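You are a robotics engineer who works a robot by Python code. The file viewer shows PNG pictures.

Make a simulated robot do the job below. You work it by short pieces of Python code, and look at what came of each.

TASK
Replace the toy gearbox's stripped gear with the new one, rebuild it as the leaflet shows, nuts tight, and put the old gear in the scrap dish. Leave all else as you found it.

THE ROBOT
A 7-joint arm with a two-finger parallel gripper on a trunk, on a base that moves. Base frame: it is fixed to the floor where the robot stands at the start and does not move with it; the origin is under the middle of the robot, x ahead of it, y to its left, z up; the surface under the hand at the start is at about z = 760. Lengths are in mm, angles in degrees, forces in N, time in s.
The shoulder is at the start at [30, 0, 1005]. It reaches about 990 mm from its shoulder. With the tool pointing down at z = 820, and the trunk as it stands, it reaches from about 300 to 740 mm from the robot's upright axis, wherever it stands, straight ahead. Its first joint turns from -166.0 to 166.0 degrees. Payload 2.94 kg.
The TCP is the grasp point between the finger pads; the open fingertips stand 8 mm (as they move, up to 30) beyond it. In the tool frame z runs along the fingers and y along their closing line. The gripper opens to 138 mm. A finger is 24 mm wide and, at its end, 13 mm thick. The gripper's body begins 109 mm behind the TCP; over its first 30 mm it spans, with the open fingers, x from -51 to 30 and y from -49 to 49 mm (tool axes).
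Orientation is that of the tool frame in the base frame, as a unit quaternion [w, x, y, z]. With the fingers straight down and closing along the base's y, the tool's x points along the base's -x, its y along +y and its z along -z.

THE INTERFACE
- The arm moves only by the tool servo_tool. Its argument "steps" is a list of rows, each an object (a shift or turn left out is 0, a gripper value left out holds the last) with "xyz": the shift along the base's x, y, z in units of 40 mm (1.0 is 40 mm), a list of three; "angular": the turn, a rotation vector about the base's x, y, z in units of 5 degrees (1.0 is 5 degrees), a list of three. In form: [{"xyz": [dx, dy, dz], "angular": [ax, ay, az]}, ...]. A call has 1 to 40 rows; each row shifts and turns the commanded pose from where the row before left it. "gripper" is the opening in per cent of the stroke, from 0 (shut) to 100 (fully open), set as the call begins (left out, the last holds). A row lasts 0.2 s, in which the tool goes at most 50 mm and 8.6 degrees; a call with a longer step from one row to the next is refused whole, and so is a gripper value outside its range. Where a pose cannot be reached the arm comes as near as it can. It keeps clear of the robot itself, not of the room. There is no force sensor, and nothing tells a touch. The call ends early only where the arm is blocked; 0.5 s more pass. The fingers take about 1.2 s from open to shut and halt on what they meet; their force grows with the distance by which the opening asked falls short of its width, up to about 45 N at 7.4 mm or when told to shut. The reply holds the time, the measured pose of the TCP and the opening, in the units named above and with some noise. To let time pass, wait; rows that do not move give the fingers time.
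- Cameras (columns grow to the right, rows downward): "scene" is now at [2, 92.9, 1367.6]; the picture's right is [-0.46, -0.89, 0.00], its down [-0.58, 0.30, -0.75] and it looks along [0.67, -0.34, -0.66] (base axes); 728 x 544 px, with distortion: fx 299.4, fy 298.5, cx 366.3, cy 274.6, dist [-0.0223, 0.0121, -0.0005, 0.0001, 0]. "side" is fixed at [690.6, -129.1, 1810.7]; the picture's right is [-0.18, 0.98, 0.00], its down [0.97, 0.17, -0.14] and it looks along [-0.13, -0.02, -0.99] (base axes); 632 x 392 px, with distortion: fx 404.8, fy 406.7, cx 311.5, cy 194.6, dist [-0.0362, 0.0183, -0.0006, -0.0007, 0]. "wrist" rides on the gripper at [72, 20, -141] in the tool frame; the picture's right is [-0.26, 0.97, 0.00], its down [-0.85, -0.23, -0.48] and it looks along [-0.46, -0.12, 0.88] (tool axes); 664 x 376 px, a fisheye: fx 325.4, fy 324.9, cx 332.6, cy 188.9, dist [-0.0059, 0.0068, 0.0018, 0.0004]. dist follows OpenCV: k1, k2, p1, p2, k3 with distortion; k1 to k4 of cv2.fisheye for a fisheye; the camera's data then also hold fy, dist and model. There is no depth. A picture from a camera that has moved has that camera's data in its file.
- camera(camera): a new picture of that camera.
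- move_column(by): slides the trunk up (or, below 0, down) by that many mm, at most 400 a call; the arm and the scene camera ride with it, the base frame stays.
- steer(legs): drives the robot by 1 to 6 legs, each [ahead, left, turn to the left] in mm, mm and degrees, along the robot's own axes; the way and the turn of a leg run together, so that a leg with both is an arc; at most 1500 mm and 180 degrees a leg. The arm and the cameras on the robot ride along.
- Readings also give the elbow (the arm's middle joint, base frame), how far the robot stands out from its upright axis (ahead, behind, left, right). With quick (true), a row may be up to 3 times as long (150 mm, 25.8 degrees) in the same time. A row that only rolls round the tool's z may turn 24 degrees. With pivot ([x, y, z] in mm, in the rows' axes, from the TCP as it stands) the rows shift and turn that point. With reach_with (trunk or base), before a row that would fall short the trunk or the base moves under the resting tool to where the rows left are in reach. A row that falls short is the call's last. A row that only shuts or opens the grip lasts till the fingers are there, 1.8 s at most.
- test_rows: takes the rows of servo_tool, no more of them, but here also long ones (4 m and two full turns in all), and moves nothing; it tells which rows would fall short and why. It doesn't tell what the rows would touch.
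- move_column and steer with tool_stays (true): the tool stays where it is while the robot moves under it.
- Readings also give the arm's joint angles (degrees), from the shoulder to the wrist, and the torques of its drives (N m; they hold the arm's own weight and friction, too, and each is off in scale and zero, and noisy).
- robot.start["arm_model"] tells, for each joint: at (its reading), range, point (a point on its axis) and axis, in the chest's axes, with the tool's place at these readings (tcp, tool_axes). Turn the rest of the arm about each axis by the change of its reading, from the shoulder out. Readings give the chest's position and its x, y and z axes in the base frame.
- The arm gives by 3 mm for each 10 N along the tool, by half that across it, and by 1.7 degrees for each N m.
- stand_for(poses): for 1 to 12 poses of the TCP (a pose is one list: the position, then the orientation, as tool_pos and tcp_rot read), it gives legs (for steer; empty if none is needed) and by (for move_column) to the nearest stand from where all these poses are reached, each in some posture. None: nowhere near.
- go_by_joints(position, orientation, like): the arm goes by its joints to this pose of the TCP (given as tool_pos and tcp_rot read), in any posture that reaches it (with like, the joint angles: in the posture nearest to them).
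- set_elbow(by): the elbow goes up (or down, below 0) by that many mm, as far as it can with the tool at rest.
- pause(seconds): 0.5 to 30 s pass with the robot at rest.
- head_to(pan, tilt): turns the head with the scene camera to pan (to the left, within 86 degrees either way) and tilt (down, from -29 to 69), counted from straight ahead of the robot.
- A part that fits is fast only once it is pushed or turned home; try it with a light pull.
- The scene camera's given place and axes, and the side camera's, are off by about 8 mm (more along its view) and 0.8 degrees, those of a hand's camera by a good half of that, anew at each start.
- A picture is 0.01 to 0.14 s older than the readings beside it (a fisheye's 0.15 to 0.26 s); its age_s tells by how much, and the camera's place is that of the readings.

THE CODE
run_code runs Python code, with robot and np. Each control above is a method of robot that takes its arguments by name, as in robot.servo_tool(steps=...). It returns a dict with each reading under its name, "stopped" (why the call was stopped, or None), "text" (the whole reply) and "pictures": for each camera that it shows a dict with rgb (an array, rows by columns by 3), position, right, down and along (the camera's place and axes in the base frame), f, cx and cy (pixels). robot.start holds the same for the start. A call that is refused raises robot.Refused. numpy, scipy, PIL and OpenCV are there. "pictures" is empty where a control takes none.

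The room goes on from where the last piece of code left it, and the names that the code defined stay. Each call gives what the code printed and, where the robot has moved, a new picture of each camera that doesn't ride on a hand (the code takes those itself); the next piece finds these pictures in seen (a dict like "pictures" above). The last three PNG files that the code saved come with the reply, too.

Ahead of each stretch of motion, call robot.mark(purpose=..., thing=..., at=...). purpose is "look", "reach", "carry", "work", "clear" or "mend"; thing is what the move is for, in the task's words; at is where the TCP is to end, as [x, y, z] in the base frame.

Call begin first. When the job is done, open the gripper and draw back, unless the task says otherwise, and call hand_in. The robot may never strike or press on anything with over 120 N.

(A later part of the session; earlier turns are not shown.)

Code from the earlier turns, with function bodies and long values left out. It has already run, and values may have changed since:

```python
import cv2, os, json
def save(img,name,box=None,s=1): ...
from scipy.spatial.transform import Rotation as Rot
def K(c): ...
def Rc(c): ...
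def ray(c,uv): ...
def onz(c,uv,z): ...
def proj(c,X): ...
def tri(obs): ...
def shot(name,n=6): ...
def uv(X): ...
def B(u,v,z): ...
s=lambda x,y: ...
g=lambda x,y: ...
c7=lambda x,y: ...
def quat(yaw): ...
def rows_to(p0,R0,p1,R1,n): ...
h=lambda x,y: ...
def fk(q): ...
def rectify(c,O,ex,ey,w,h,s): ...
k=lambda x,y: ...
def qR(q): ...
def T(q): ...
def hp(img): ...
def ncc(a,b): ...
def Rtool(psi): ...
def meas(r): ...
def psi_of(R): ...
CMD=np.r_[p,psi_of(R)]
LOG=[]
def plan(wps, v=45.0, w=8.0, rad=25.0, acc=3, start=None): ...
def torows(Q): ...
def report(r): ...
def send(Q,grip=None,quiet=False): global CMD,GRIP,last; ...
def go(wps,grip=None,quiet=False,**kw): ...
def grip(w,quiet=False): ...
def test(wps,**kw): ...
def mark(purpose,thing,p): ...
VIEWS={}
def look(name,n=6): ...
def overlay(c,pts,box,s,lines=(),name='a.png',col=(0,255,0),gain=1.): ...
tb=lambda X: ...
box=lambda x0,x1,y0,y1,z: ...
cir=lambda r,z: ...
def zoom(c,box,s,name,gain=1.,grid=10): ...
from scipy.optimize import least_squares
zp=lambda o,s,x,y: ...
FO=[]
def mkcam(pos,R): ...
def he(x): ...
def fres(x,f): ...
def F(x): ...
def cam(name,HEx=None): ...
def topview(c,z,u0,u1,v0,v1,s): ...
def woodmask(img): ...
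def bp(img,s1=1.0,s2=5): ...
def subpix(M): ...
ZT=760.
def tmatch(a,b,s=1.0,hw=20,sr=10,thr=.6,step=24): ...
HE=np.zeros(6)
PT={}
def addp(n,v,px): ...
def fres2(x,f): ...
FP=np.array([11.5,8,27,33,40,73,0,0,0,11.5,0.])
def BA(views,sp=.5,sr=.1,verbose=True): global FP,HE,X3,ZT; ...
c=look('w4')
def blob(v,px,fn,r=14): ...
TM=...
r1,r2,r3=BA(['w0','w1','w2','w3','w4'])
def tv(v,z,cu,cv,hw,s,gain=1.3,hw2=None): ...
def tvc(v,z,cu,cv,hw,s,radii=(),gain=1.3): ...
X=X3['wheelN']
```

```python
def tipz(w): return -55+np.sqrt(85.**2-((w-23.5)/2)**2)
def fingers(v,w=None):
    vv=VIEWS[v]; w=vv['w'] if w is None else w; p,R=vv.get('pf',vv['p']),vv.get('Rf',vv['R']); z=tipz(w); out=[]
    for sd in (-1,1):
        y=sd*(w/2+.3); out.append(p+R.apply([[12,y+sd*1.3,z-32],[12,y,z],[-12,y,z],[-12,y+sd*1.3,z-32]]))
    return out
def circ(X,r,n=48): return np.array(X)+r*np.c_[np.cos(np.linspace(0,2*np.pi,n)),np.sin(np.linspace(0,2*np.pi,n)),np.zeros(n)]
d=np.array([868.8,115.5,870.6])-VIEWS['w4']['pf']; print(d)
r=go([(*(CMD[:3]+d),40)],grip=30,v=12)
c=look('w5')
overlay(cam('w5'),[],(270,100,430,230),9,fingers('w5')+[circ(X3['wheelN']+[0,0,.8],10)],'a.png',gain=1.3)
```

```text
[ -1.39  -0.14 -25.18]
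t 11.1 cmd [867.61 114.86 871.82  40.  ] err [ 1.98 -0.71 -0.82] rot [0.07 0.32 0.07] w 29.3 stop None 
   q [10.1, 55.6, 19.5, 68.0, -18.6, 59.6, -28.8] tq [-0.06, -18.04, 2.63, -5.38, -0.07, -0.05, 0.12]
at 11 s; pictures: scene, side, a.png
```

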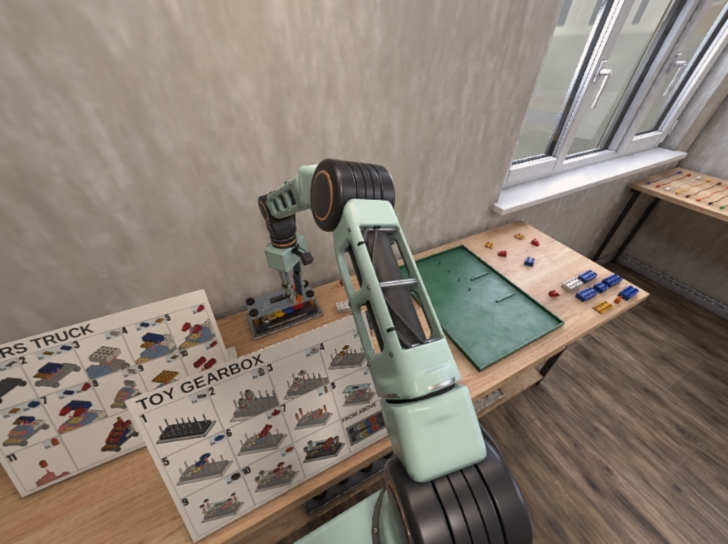

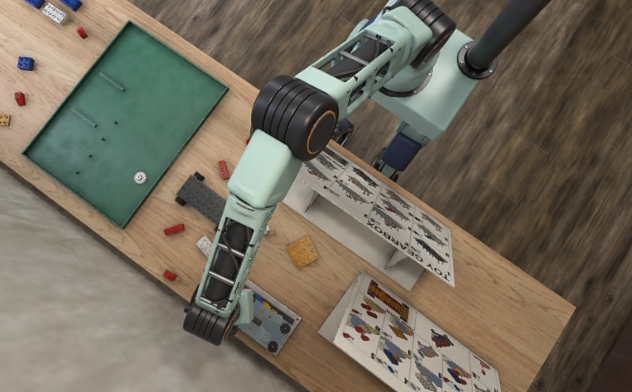

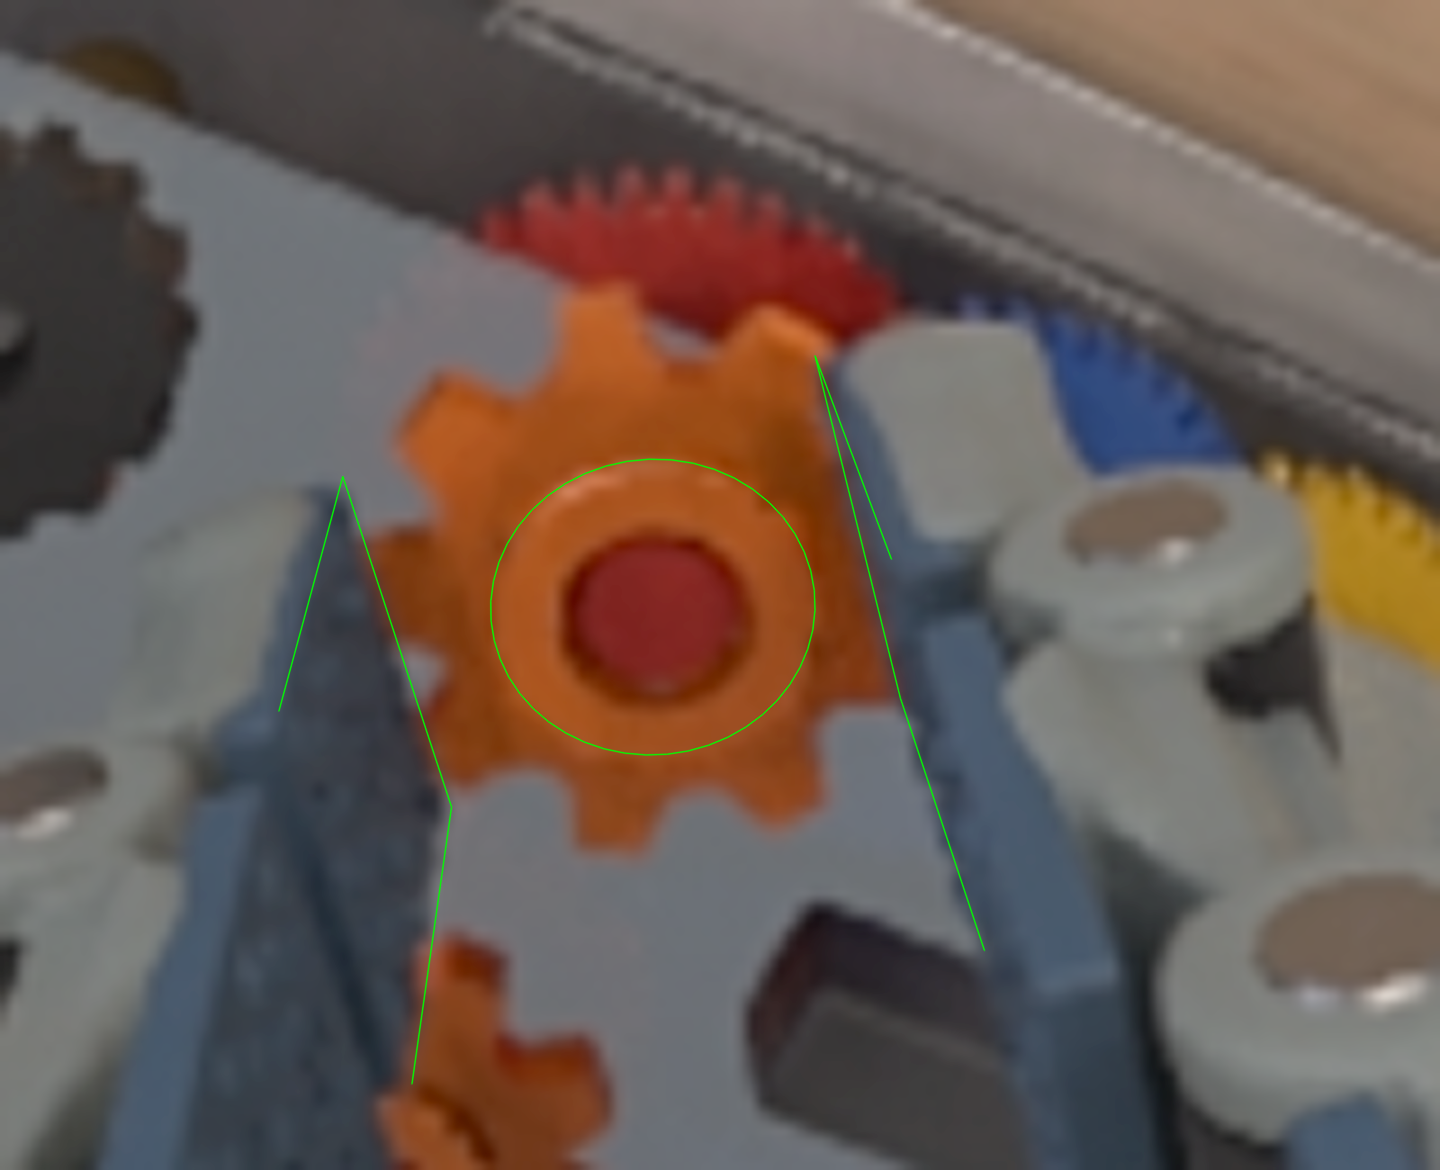

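```python
def fingermask(c,v):
    # crude mask of the hand in the wrist picture
    w=VIEWS[v]['w']; m=np.zeros((376,664),np.uint8); t,R=he(HE); ct=mkcam(t,R); z=tipz(w)
    for sd in (-1,1):
        y=w/2
        for P in ([[xs*15,sd*(y+dy),z+dz] for xs in(-1,1) for dy in(-2,17) for dz in (2,-40)],[[xs*19,sd*(y+dy),z+dz] for xs in(-1,1) for dy in(-2,26) for dz in (-25,-92)],
                  [[xs*17,sd*(yy+dy),zz] for xs in(-1,1) for dy in(-2,26) for yy,zz in ((y,z-80),(12,-125))]):
            cv2.fillConvexPoly(m,cv2.convexHull(np.round(proj(ct,P)).astype(np.int32)),1)
    m[315:,330:]=1
    return m
MU0,MU1,MV0,MV1,MS=560,965,-250,330,1.25
def ortho(v,z=None):
    c=cam(v); z=ZT if z is None else z
    A=topview(c,z,MU0,MU1,MV0,MV1,MS)
    c2=dict(c); c2['rgb']=np.repeat((255*(1-fingermask(c,v)))[...,None],3,2).astype(np.uint8)
    fm=topview(c2,z,MU0,MU1,MV0,MV1,MS)[...,0]>250
    m=(woodmask(A)>0)&fm
    # gearbox and what stands on it hides the bench: mask its shadow volume
    gb=np.array([[u_,v_,z_] for u_ in(836,952) for v_ in (42,266) for z_ in (759,)]+[[u_,v_,z_] for u_ in(848,940) for v_ in (52,256) for z_ in (850,)],float)
    q=c['position']+(gb-c['position'])*((z-c['position'][2])/(gb[:,2]-c['position'][2]))[:,None]
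    mm=np.zeros(m.shape,np.uint8); cv2.fillConvexPoly(mm,cv2.convexHull(np.round(np.c_[(MV1-q[:,1])*MS,(MU1-q[:,0])*MS]).astype(np.int32)),1)
    m&=mm==0
    gI=np.log(cv2.cvtColor(A,cv2.COLOR_RGB2GRAY).astype(np.float32)+5); mf=m.astype(np.float32)
    nb=lambda s_:cv2.GaussianBlur(gI*mf,(0,0),s_)/np.maximum(cv2.GaussianBlur(mf,(0,0),s_),1e-3)
    f=(nb(1.0)-nb(4.5))*mf
    ys,xs=np.mgrid[:m.shape[0],:m.shape[1]]; D=np.stack([MU1-ys/MS,MV1-xs/MS,np.full(m.shape,z)],-1)-c['position']; dd=np.linalg.norm(D,axis=2)
    res=325/dd*np.sqrt(np.abs(D[...,2])/dd)
    return f,m,res
def mosaic(views):
    global MOS,MOSM
    acc=0;ws=0
    for v in views:
        f,m,res=ortho(v); w=cv2.GaussianBlur(cv2.erode(m.astype(np.uint8),np.ones((5,5))).astype(np.float32),(0,0),2)*m*res**6
        acc=acc+f*w;ws=ws+w
    MOS=(acc/np.maximum(ws,1e-9)).astype(np.float32);MOSM=ws>.45**6
def loc(v,pts=(),verbose=True,it=2):
    vv=VIEWS[v]; vv.pop('pf',None); vv.pop('Rf',None); x=np.zeros(6); t,Rh=he(HE)
    for k_ in range(it):
        f,m,res=ortho(v); c=cam(v); hw,sr=18,(7 if k_==0 else 3); XS=[];PX=[];WS=[]
        ok=m&MOSM&(res>.5)
        for y in range(hw+sr,f.shape[0]-hw-sr,18):
            for x_ in range(hw+sr,f.shape[1]-hw-sr,18):
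                if ok[y-hw:y+hw+1,x_-hw:x_+hw+1].mean()<.97: continue
                M=cv2.matchTemplate(MOS[y-hw-sr:y+hw+sr+1,x_-hw-sr:x_+hw+sr+1],f[y-hw:y+hw+1,x_-hw:x_+hw+1],cv2.TM_CCOEFF_NORMED)
                r=subpix(M)
                if r is None or r[1]<.55: continue
                d=r[0]-sr; PX.append(proj(c,[MU1-y/MS,MV1-x_/MS,ZT])); XS.append([MU1-(y+d[1])/MS,MV1-(x_+d[0])/MS])
                H=r[2][::-1,::-1]; WS.append(np.linalg.cholesky(H/(1.03-r[1])*25).T)
        PX=np.array(PX);XS=np.array(XS);WS=np.array(WS)
        def F(d):
            Rt=Rot.from_rotvec(d[3:],degrees=True)*vv['R'];c=mkcam(vv['p']+d[:3]+Rt.apply(t),Rt*Rh)
            e=np.einsum('nij,nj->ni',WS,onz(c,PX,ZT).reshape(-1,3)[:,:2]-XS).ravel() if len(PX) else np.zeros(0)
            e=np.sign(e)*np.sqrt(8*(np.sqrt(1+e*e/4)-1))
            return np.r_[e,d[:3]/.8,d[3:]/.1,np.ravel([(proj(c,X)-px)/.25 for X,px in pts])]
        so=least_squares(F,x);x=so.x
        vv['pf']=vv['p']+x[:3];vv['Rf']=Rot.from_rotvec(x[3:],degrees=True)*vv['R']
    if verbose:
        e=(vv['Rf']*Rtool(vv['cmd'][3] if 'cmd' in vv else 0).inv()).as_rotvec(degrees=True)
        tip=vv['pf']+vv['Rf'].apply([0,0,30])
        print(v,'n',len(PX),'rms %.2f'%np.sqrt(2*so.cost/len(so.fun)),'corr',x,'sd',np.sqrt(np.diag(np.linalg.inv(so.jac.T@so.jac)))[:3],'\n    TCP',vv['pf'],'tip',tip,'rot',e, 'true-cmd',vv['pf']-vv['cmd'][:3] if 'cmd' in vv else '')
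    return vv['pf']+vv['Rf'].apply([0,0,30])
mosaic(['w2','w3','w4'])
save(np.clip(128+MOS*2500,0,255).astype(np.uint8)*MOSM,'a.png',None,2)
loc('w5')
redf=lambda s_:(s_[...,1]<0.42*s_[...,0])&(s_[...,2]>0.6*s_[...,1])&(s_[...,0]>70)
px,rr=blob('w5',proj(cam('w5'),X3['wheelN']),redf); print(px,rr,onz(cam('w5'),px,X3['wheelN'][2]))
px,rr=blob('w4',proj(cam('w4'),X3['wheelN']),redf); print(px,rr,onz(cam('w4'),px,X3['wheelN'][2]))
```

```text
w5 n 196 rms 0.45 corr [-1.   -0.84  1.54 -0.05  0.03 -0.06] sd [0.05 0.04 0.03] 
    TCP [868.59 113.3  872.54] tip [868.41 113.31 842.54] rot [0.02 0.35 0.01] true-cmd [ 0.98 -1.55  0.72]
[342.42 167.66] 7.807454335709939 [868.76 115.46 843.68]
[338.82 149.08] 7.278646967789732 [868.89 115.44 843.68]
at 11 s; pictures: a.png
```

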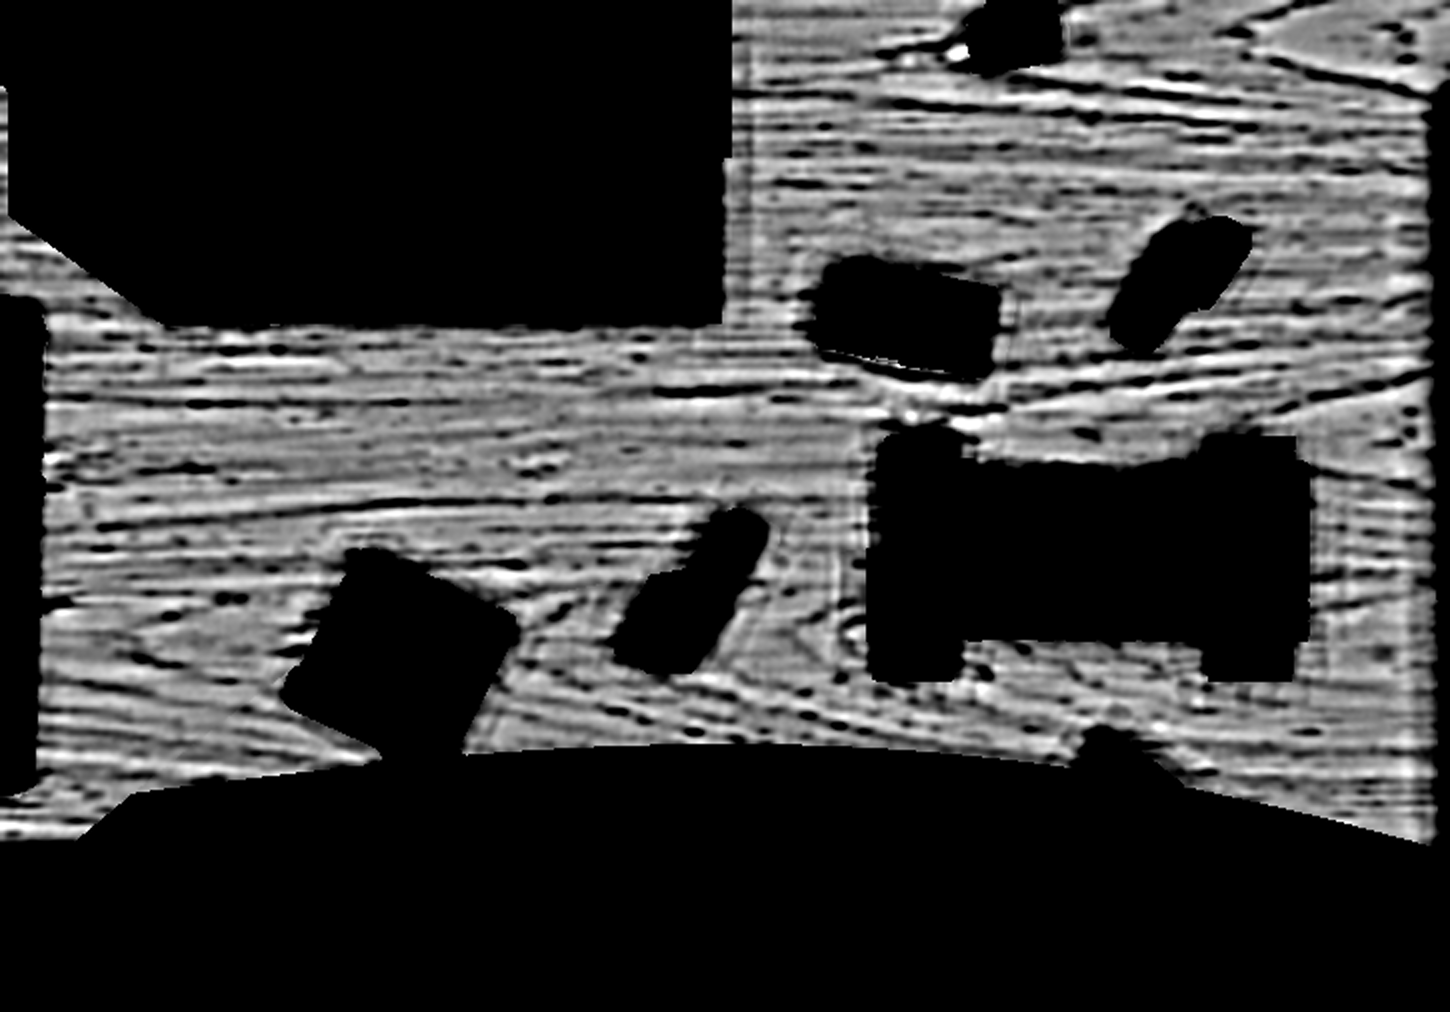

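```python
def nudge(d,dpsi=0,grip=None,v=10,quiet=False): return go([(*(CMD[:3]+np.array(d,float)),CMD[3]+dpsi)],grip=grip,v=v,quiet=quiet)
nudge([0.3,2.1,-2.0],grip=26)
look('w6');loc('w6')
for L in LOG: print(L[1]['chest position'],L[1]['robot x, y, heading'],L[1]['chest axes'],L[1]['trunk travel left (down, up)'])
```

```text
t 11.8 cmd [867.91 116.96 869.82  40.  ] err [ 0.74 -1.04  1.48] rot [ 0.07  0.32 -0.05] w 25.7 stop None 
   q [9.9, 55.7, 19.5, 68.0, -18.6, 59.5, -28.5] tq [0.36, -17.54, 2.78, -5.15, -0.06, 0.01, 0.02]
w6 n 196 rms 0.36 corr [-0.15 -0.32 -0.71 -0.09 -0.06  0.03] sd [0.04 0.04 0.03] 
    TCP [868.5  115.6  870.59] tip [868.37 115.58 840.59] rot [-0.02  0.26 -0.01] true-cmd [ 0.59 -1.36  0.77]
[238.2, 3.8, 1118.7] [240.0, 3.7, -25.1] [[0.9068, -0.4215, 0.0001], [0.4215, 0.9068, 0.0], [-0.0001, 0.0, 1.0]] [-339.0, 115.0]
[238.2, 3.4, 1117.7] [240.0, 3.7, -25.1] [[0.9068, -0.4215, 0.0], [0.4215, 0.9068, 0.0], [0.0, 0.0, 1.0]] [-339.0, 115.0]
[238.2, 3.3, 1117.7] [240.0, 3.7, -25.1] [[0.9068, -0.4215, 0.0], [0.4215, 0.9068, 0.0], [0.0, 0.0, 1.0]] [-339.0, 115.0]
[238.2, 3.4, 1117.7] [240.0, 3.7, -25.1] [[0.9068, -0.4215, 0.0001], [0.4215, 0.9068, 0.0], [-0.0001, 0.0, 1.0]] [-339.0, 115.0]
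[238.1, 3.4, 1117.7] [240.0, 3.7, -25.1] [[0.9068, -0.4215, 0.0001], [0.4215, 0.9068, 0.0], [-0.0001, 0.0, 1.0]] [-339.0, 115.0]
at 12 s; pictures: scene, side
```

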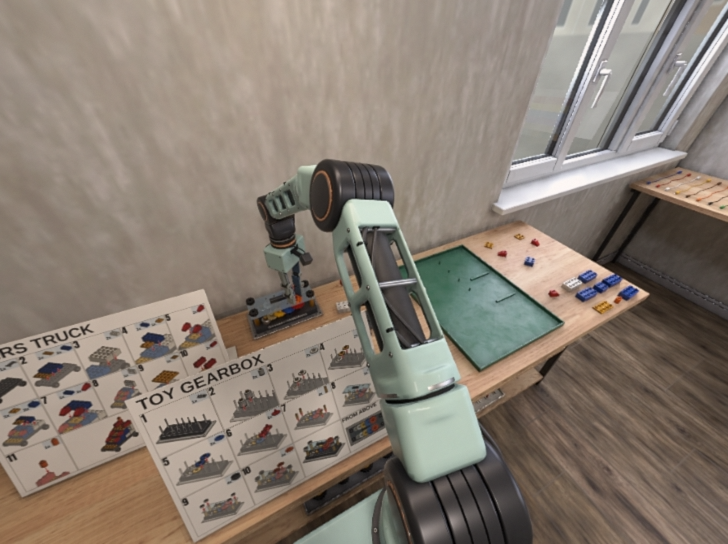

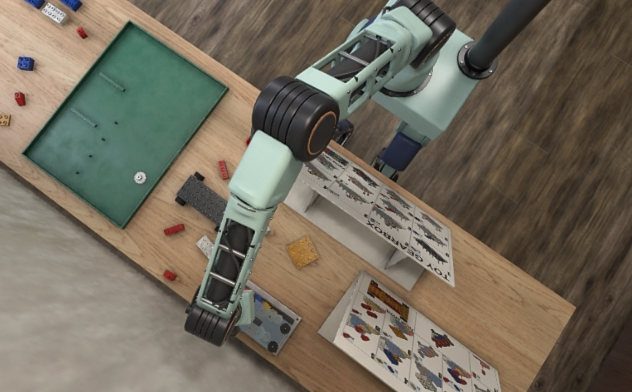

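```python
grip(0)
look('wheelN_g');loc('wheelN_g')
mark('work','near orange wheel',(868.8,115.5,892))
nudge([0,0,21],v=6)
look('wheelN_up');loc('wheelN_up')
save(np.hstack([zoom(VIEWS[v],(285,100,405,230),6,None,1.3) for v in ('wheelN_g','wheelN_up')]),'a.png')
```

```text
t 12.6 cmd [867.91 116.96 869.82  40.  ] err [ 0.65 -1.09  1.28] rot [-0.03  0.25 -0.05] w 20.6 stop None 
   q [9.9, 55.6, 19.5, 68.2, -18.6, 59.4, -28.5] tq [0.24, -17.59, 2.79, -5.41, -0.03, 0.03, 0.06]
wheelN_g n 196 rms 0.38 corr [-0.15 -0.39 -0.7   0.02 -0.07  0.03] sd [0.04 0.04 0.03] 
    TCP [868.4  115.49 870.4 ] tip [868.31 115.48 840.4 ] rot [-0.01  0.19 -0.01] true-cmd [ 0.5  -1.47  0.58]
t 13.8 cmd [867.91 116.96 890.82  40.  ] err [ 1.28 -0.79  0.68] rot [-0.03  0.25  0.07] w 20.6 stop None 
   q [10.1, 54.0, 19.8, 67.8, -18.2, 61.3, -28.8] tq [0.14, -17.56, 2.88, -5.84, -0.01, 0.13, 0.02]
wheelN_up n 198 rms 0.36 corr [-1.1  -0.68 -2.19 -0.   -0.08 -0.07] sd [0.05 0.04 0.03] 
    TCP [868.09 115.49 889.31] tip [868.   115.48 859.31] rot [-0.03  0.17  0.  ] true-cmd [ 0.18 -1.46 -1.51]
at 14 s; pictures: scene, side, a.png
```

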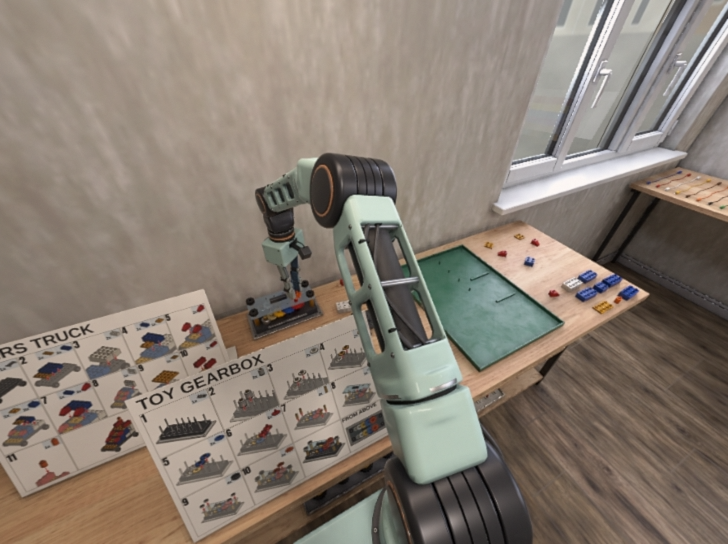

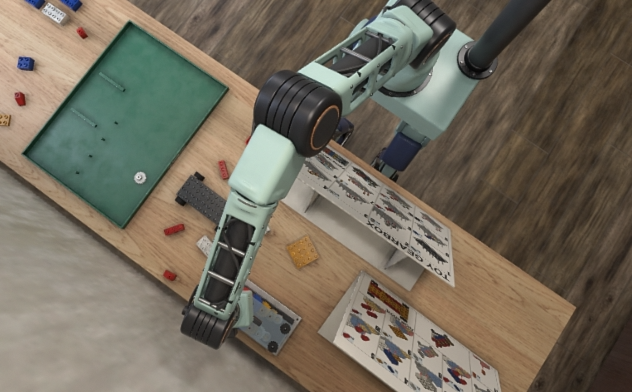

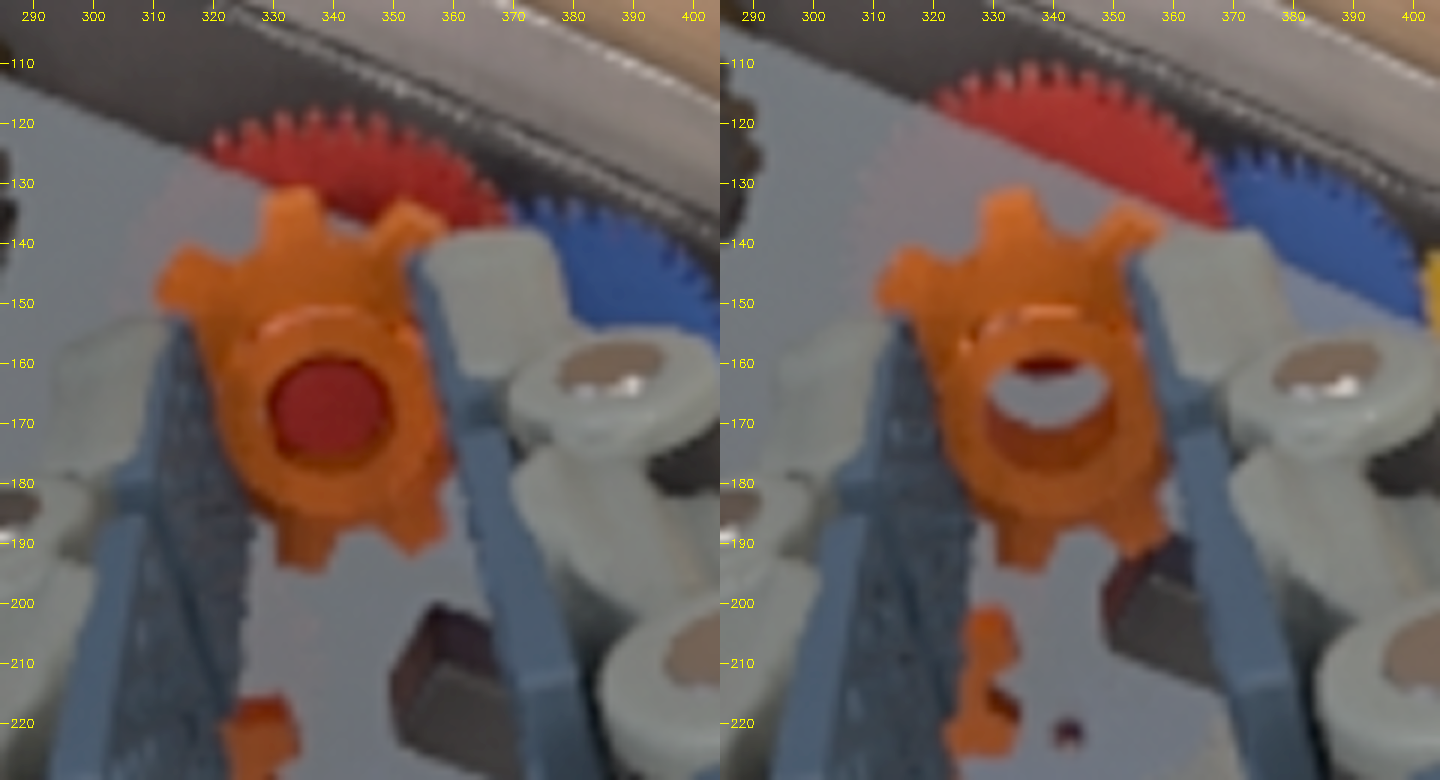

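```python
look('t');loc('t')
print(VIEWS['t']['age_s'],VIEWS['t']['position'],VIEWS['wheelN_up']['position'])
r=robot.camera(camera='wrist');print(r['text'],r['taken'])
```

```text
t n 193 rms 0.42 corr [-1.06 -0.67 -2.16 -0.01 -0.07 -0.07] sd [0.06 0.04 0.03] 
    TCP [868.13 115.5  889.34] tip [868.03 115.48 859.34] rot [-0.03  0.19 -0.  ] true-cmd [ 0.22 -1.46 -1.48]
0.207 [ 758.9 -265.3 1033.3] [ 758.9 -265.3 1033.3]
taken
at 14 s; pictures: none, as the robot has not moved
```

```python
last=robot.pause(seconds=0.5); report(last)
look('t');loc('t')
```

```text
t 14.3 cmd [867.91 116.96 890.82  40.  ] err [ 1.33 -0.65  0.58] rot [-0.03  0.25  0.07] w 20.6 stop None 
   q [10.1, 54.0, 19.8, 67.8, -18.2, 61.3, -28.8] tq [0.19, -17.57, 2.86, -5.62, -0.03, 0.01, 0.06]
t n 196 rms 0.35 corr [-0.89 -0.76 -0.93  0.01 -0.05 -0.07] sd [0.05 0.04 0.03] 
    TCP [868.35 115.54 890.47] tip [868.24 115.53 860.47] rot [-0.02  0.2  -0.01] true-cmd [ 0.44 -1.42 -0.35]
at 14 s; pictures: scene, side
```

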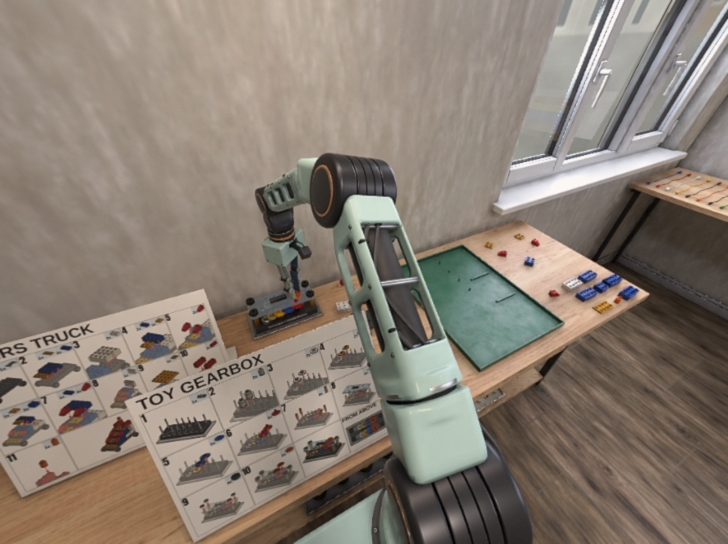

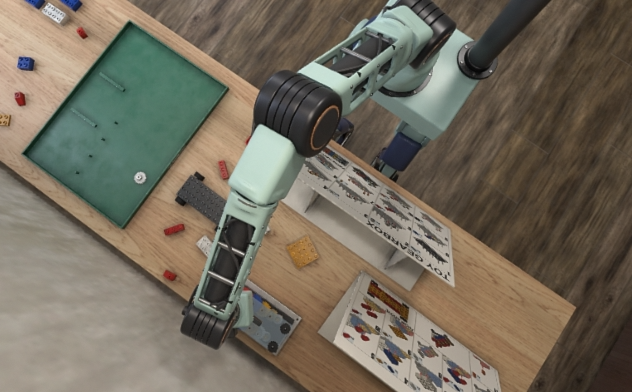

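```python
def go(wps,grip=None,quiet=False,settle=0,**kw):
    Q=plan(wps,**kw); Q=np.vstack([Q]+[Q[-1:]]*settle); return send(Q,grip,quiet)
def nudge(d,dpsi=0,grip=None,v=10,quiet=False,settle=1): return go([(*(CMD[:3]+np.array(d,float)),CMD[3]+dpsi)],grip=grip,v=v,quiet=quiet,settle=settle)
wp=[(CMD[0]-12,CMD[1]-16,905,40),(565,-290,880,40),(555,-305,822,40)]
test(wp)
mark('carry','near orange wheel',(555,-305,798))
go(wp,settle=1,rad=40)
c=look('w7'); save(c,'a.png',None,2.2)
ims=[topview(cam(n),761,440,960,-620,-200,1.3) for n in ('w1','w2','w7')]
save(np.hstack(ims),'b.png')
```

```text
every row is in reach
t 18.0 cmd [ 555. -305.  822.   40.] err [-0.13 -1.05  0.  ] rot [-0.03  0.25  0.07] w 20.6 stop None 
   q [65.3, 45.8, 16.5, 98.2, -19.2, 38.9, -78.1] tq [-0.3, -15.47, 2.08, -4.35, -0.12, -0.06, 0.15]
at 18 s; pictures: scene, side, a.png, b.png
```

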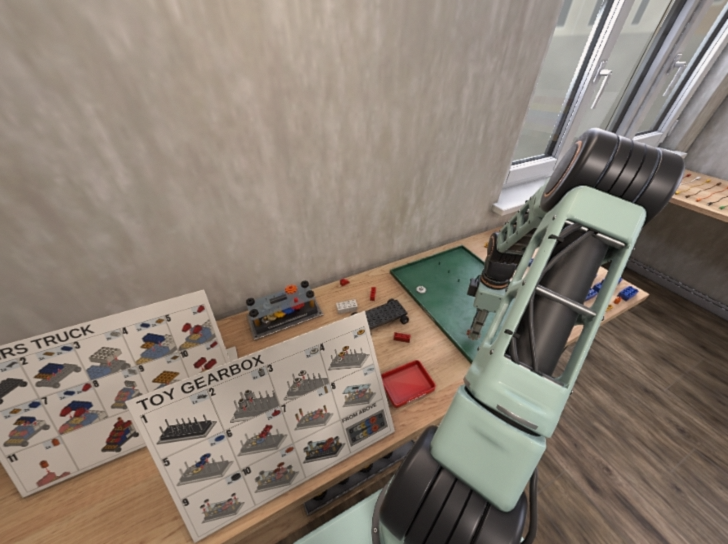

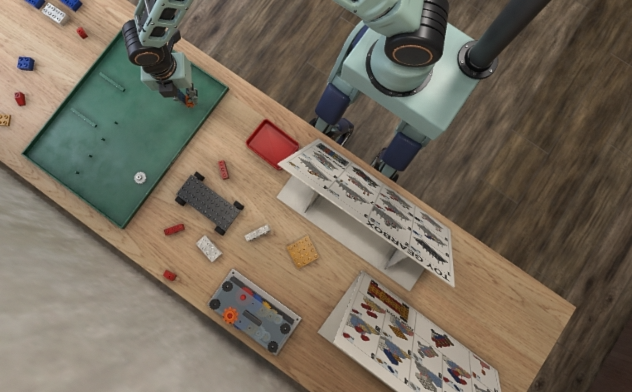

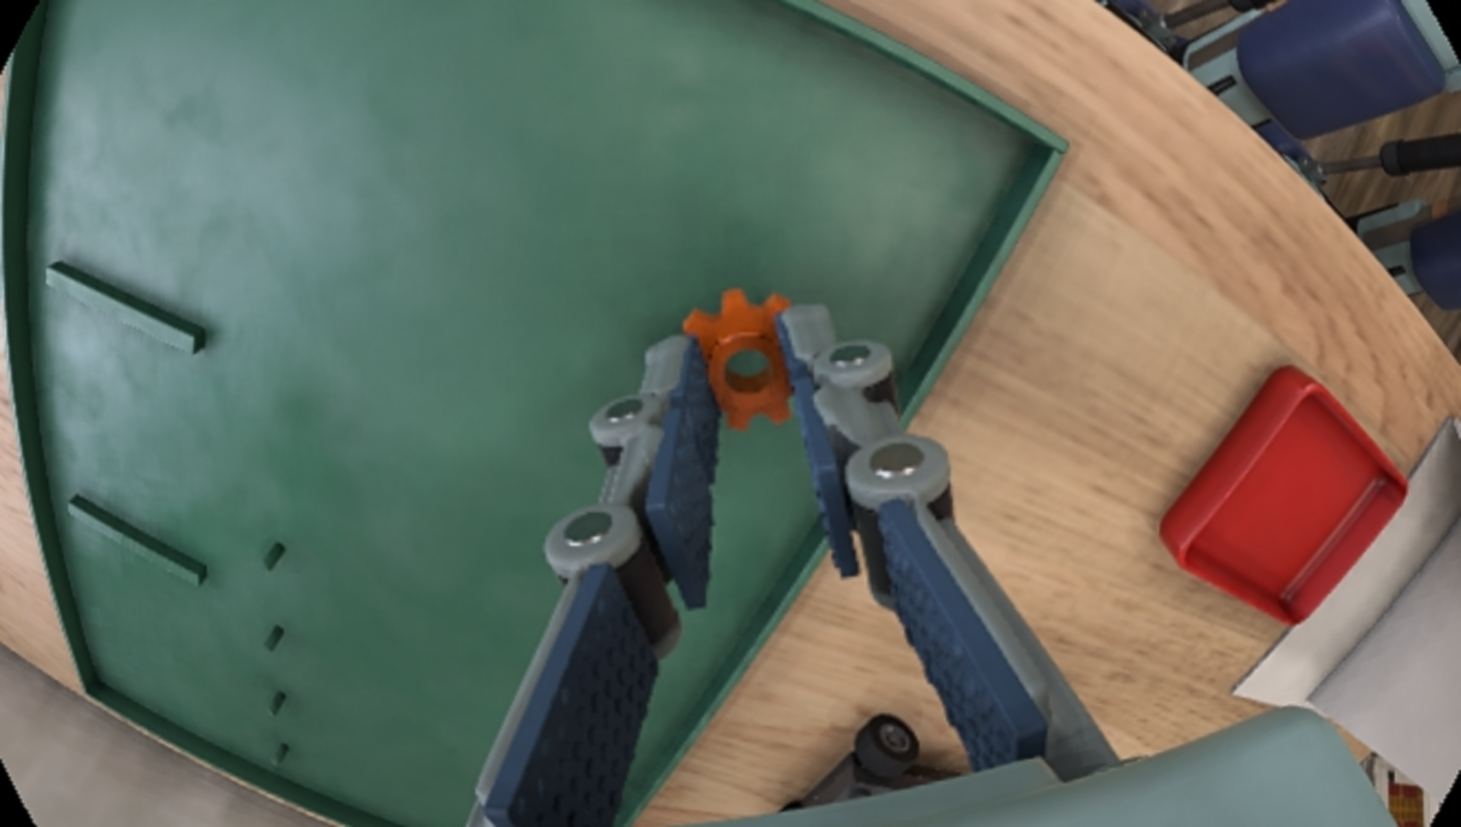

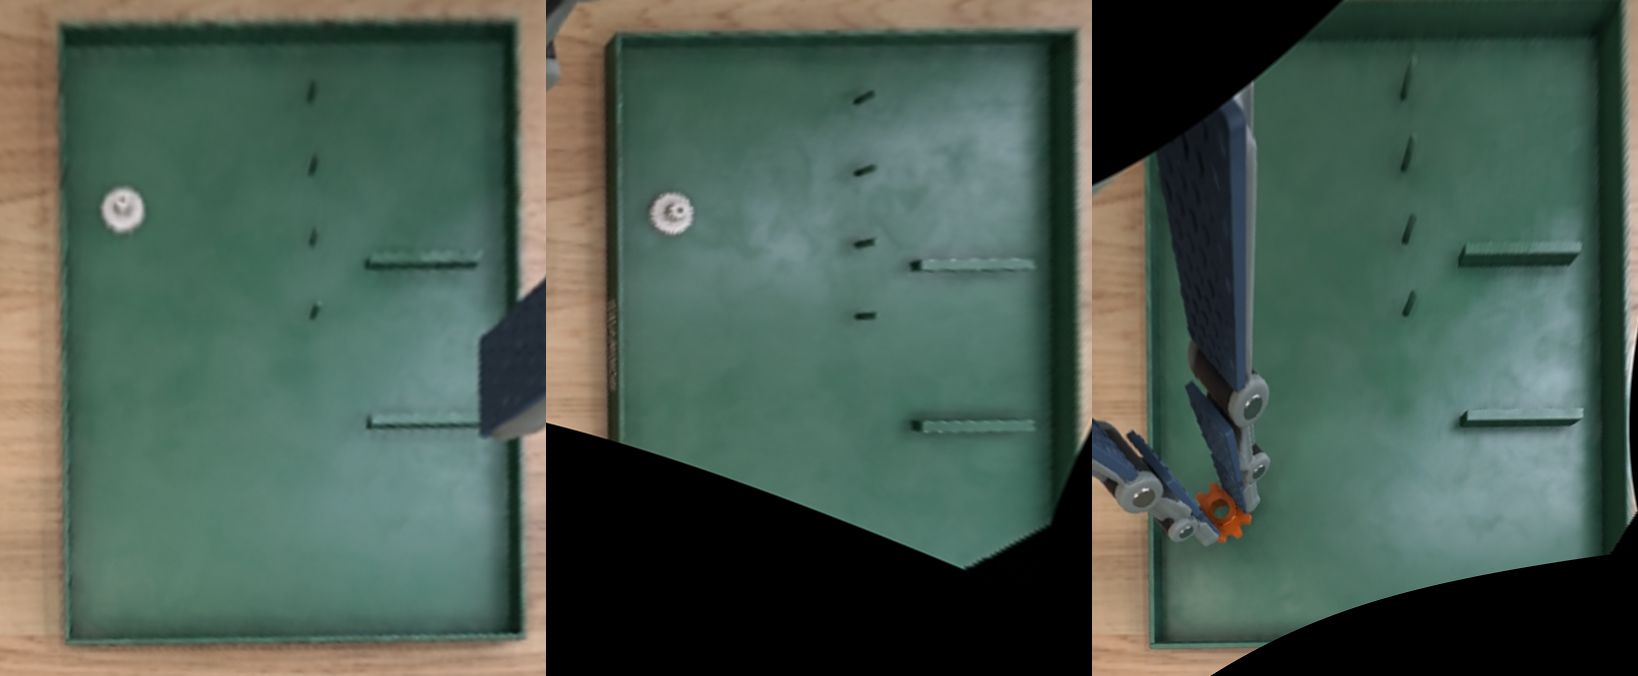

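```python
go([(555,-305,804,40,20),(555,-305,798.5,40,5)],settle=1)
c=look('w8'); zoom(c,(260,90,420,230),7,'a.png',1.3)
```

```text
t 18.9 cmd [ 555.  -305.   798.5   40. ] err [-0.39 -0.51  1.8 ] rot [-0.03  0.25  0.07] w 20.6 stop None 
   q [64.5, 48.3, 15.5, 97.8, -19.9, 36.8, -77.5] tq [0.53, -12.99, 2.28, -4.13, -0.02, -0.21, 0.01]
at 19 s; pictures: scene, side, a.png
```

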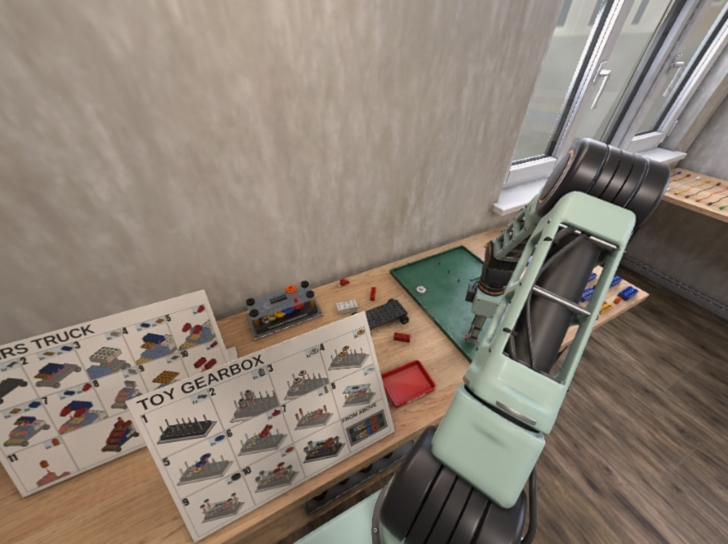

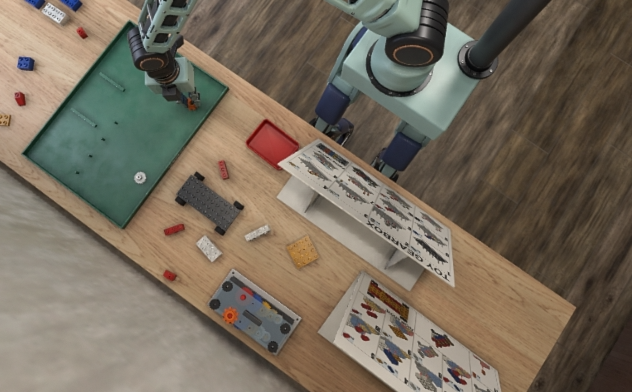

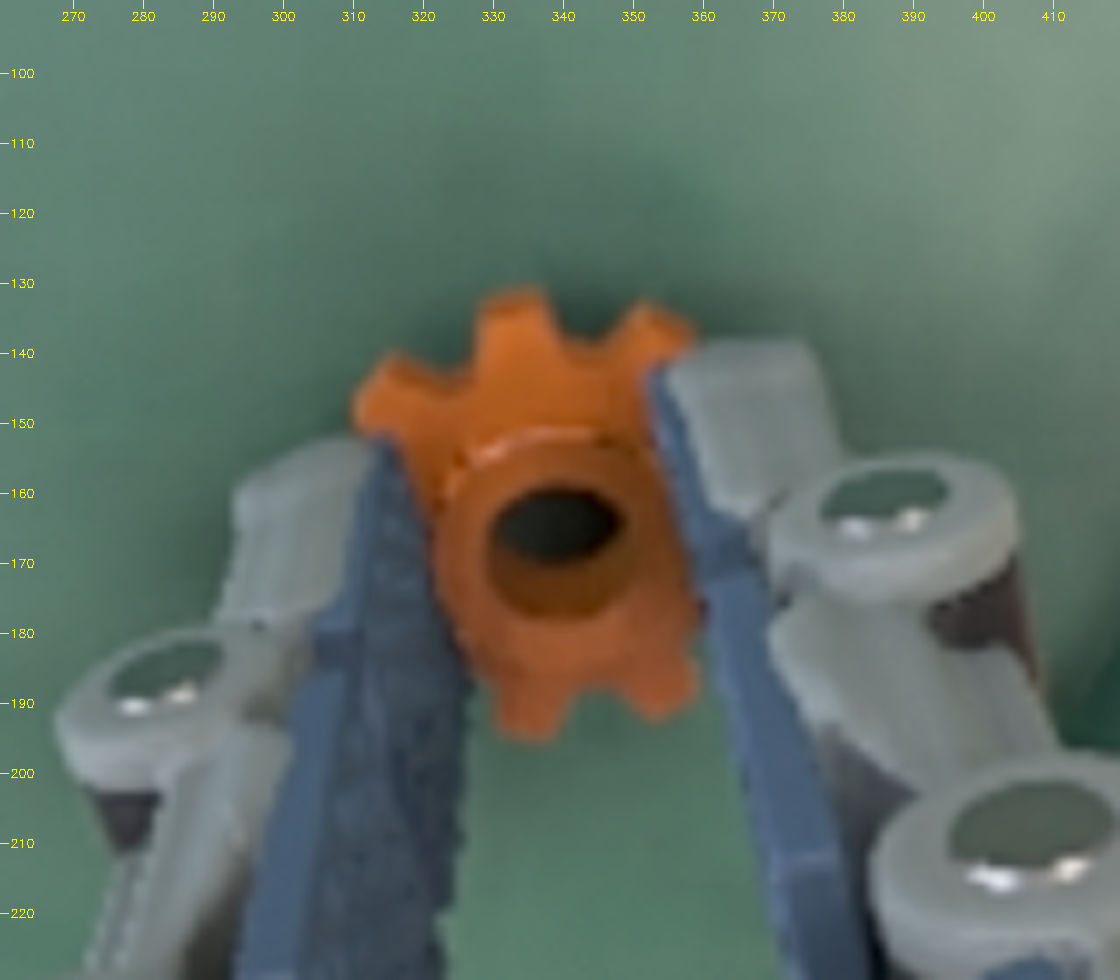

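```python
def tvg(v,z,u0,u1,v0,v1,s,gain=1.4,step=10):
    img=topview(cam(v) if isinstance(v,str) else v,z,u0,u1,v0,v1,s); img=(255*(img/255.)**(1/gain)).astype(np.uint8)
    for vv in np.arange((v0//step+1)*step,v1,step):
        X=int((v1-vv)*s); cv2.line(img,(X,0),(X,8),(255,255,0),1); cv2.putText(img,str(int(vv)),(X-12,20),0,.4,(255,255,0),1)
    for uu in np.arange((u0//step+1)*step,u1,step):
        Y=int((u1-uu)*s); cv2.line(img,(0,Y),(8,Y),(255,255,0),1); cv2.putText(img,str(int(uu)),(10,Y+4),0,.4,(255,255,0),1)
    return img
save(np.vstack([tvg(v,846,845,945,45,265,6) for v in ('w3','w4')]),'a.png')
save(np.vstack([tvg(v,846,845,945,45,265,6) for v in ('w2','t')]),'b.png')
def wallsweep(a,b,v0,v1,z0,z1):
    out=[]
    for uw in range(970,1040,4):
        ims=[];ms=[]
        for n in (a,b):
            c=cam(n); ims.append(bp(rectify(c,np.array([uw,v1,z1*1.]),np.array([0,-1.,0]),np.array([0,0,-1.]),v1-v0,z1-z0,.7),1.2,6))
            c2=dict(c); c2['rgb']=np.repeat((255*(1-fingermask(c,n)))[...,None],3,2).astype(np.uint8)
            ms.append(cv2.erode((rectify(c2,np.array([uw,v1,z1*1.]),np.array([0,-1.,0]),np.array([0,0,-1.]),v1-v0,z1-z0,.7)[...,0]>250).astype(np.uint8),np.ones((21,21)))>0)
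        m=ms[0]&ms[1]; out.append((uw,round(float(ncc(ims[0][m],ims[1][m])),2)))
    print(a,b,out)
wallsweep('w2','w3',-200,60,790,950);wallsweep('w3','w5',-150,60,790,930);wallsweep('w2','w5',-150,60,790,930)
```

```text
w2 w3 [(970, 0.27), (974, 0.2), (978, 0.35), (982, 0.54), (986, 0.73), (990, 0.88), (994, 0.96), (998, 0.91), (1002, 0.75), (1006, 0.54), (1010, 0.36), (1014, 0.15), (1018, -0.02), (1022, -0.14), (1026, -0.25), (1030, -0.33), (1034, -0.4), (1038, -0.32)]
w3 w5 [(970, 0.65), (974, 0.69), (978, 0.73), (982, 0.82), (986, 0.87), (990, 0.89), (994, 0.9), (998, 0.88), (1002, 0.85), (1006, 0.82), (1010, 0.75), (1014, 0.7), (1018, 0.64), (1022, 0.57), (1026, 0.49), (1030, 0.37), (1034, 0.27), (1038, 0.16)]
w2 w5 [(970, 0.23), (974, 0.15), (978, 0.16), (982, 0.36), (986, 0.61), (990, 0.8), (994, 0.93), (998, 0.85), (1002, 0.58), (1006, 0.25), (1010, -0.0), (1014, -0.17), (1018, -0.25), (1022, -0.31), (1026, -0.37), (1030, -0.42), (1034, -0.47), (1038, -0.45)]
at 19 s; pictures: a.png, b.png
```

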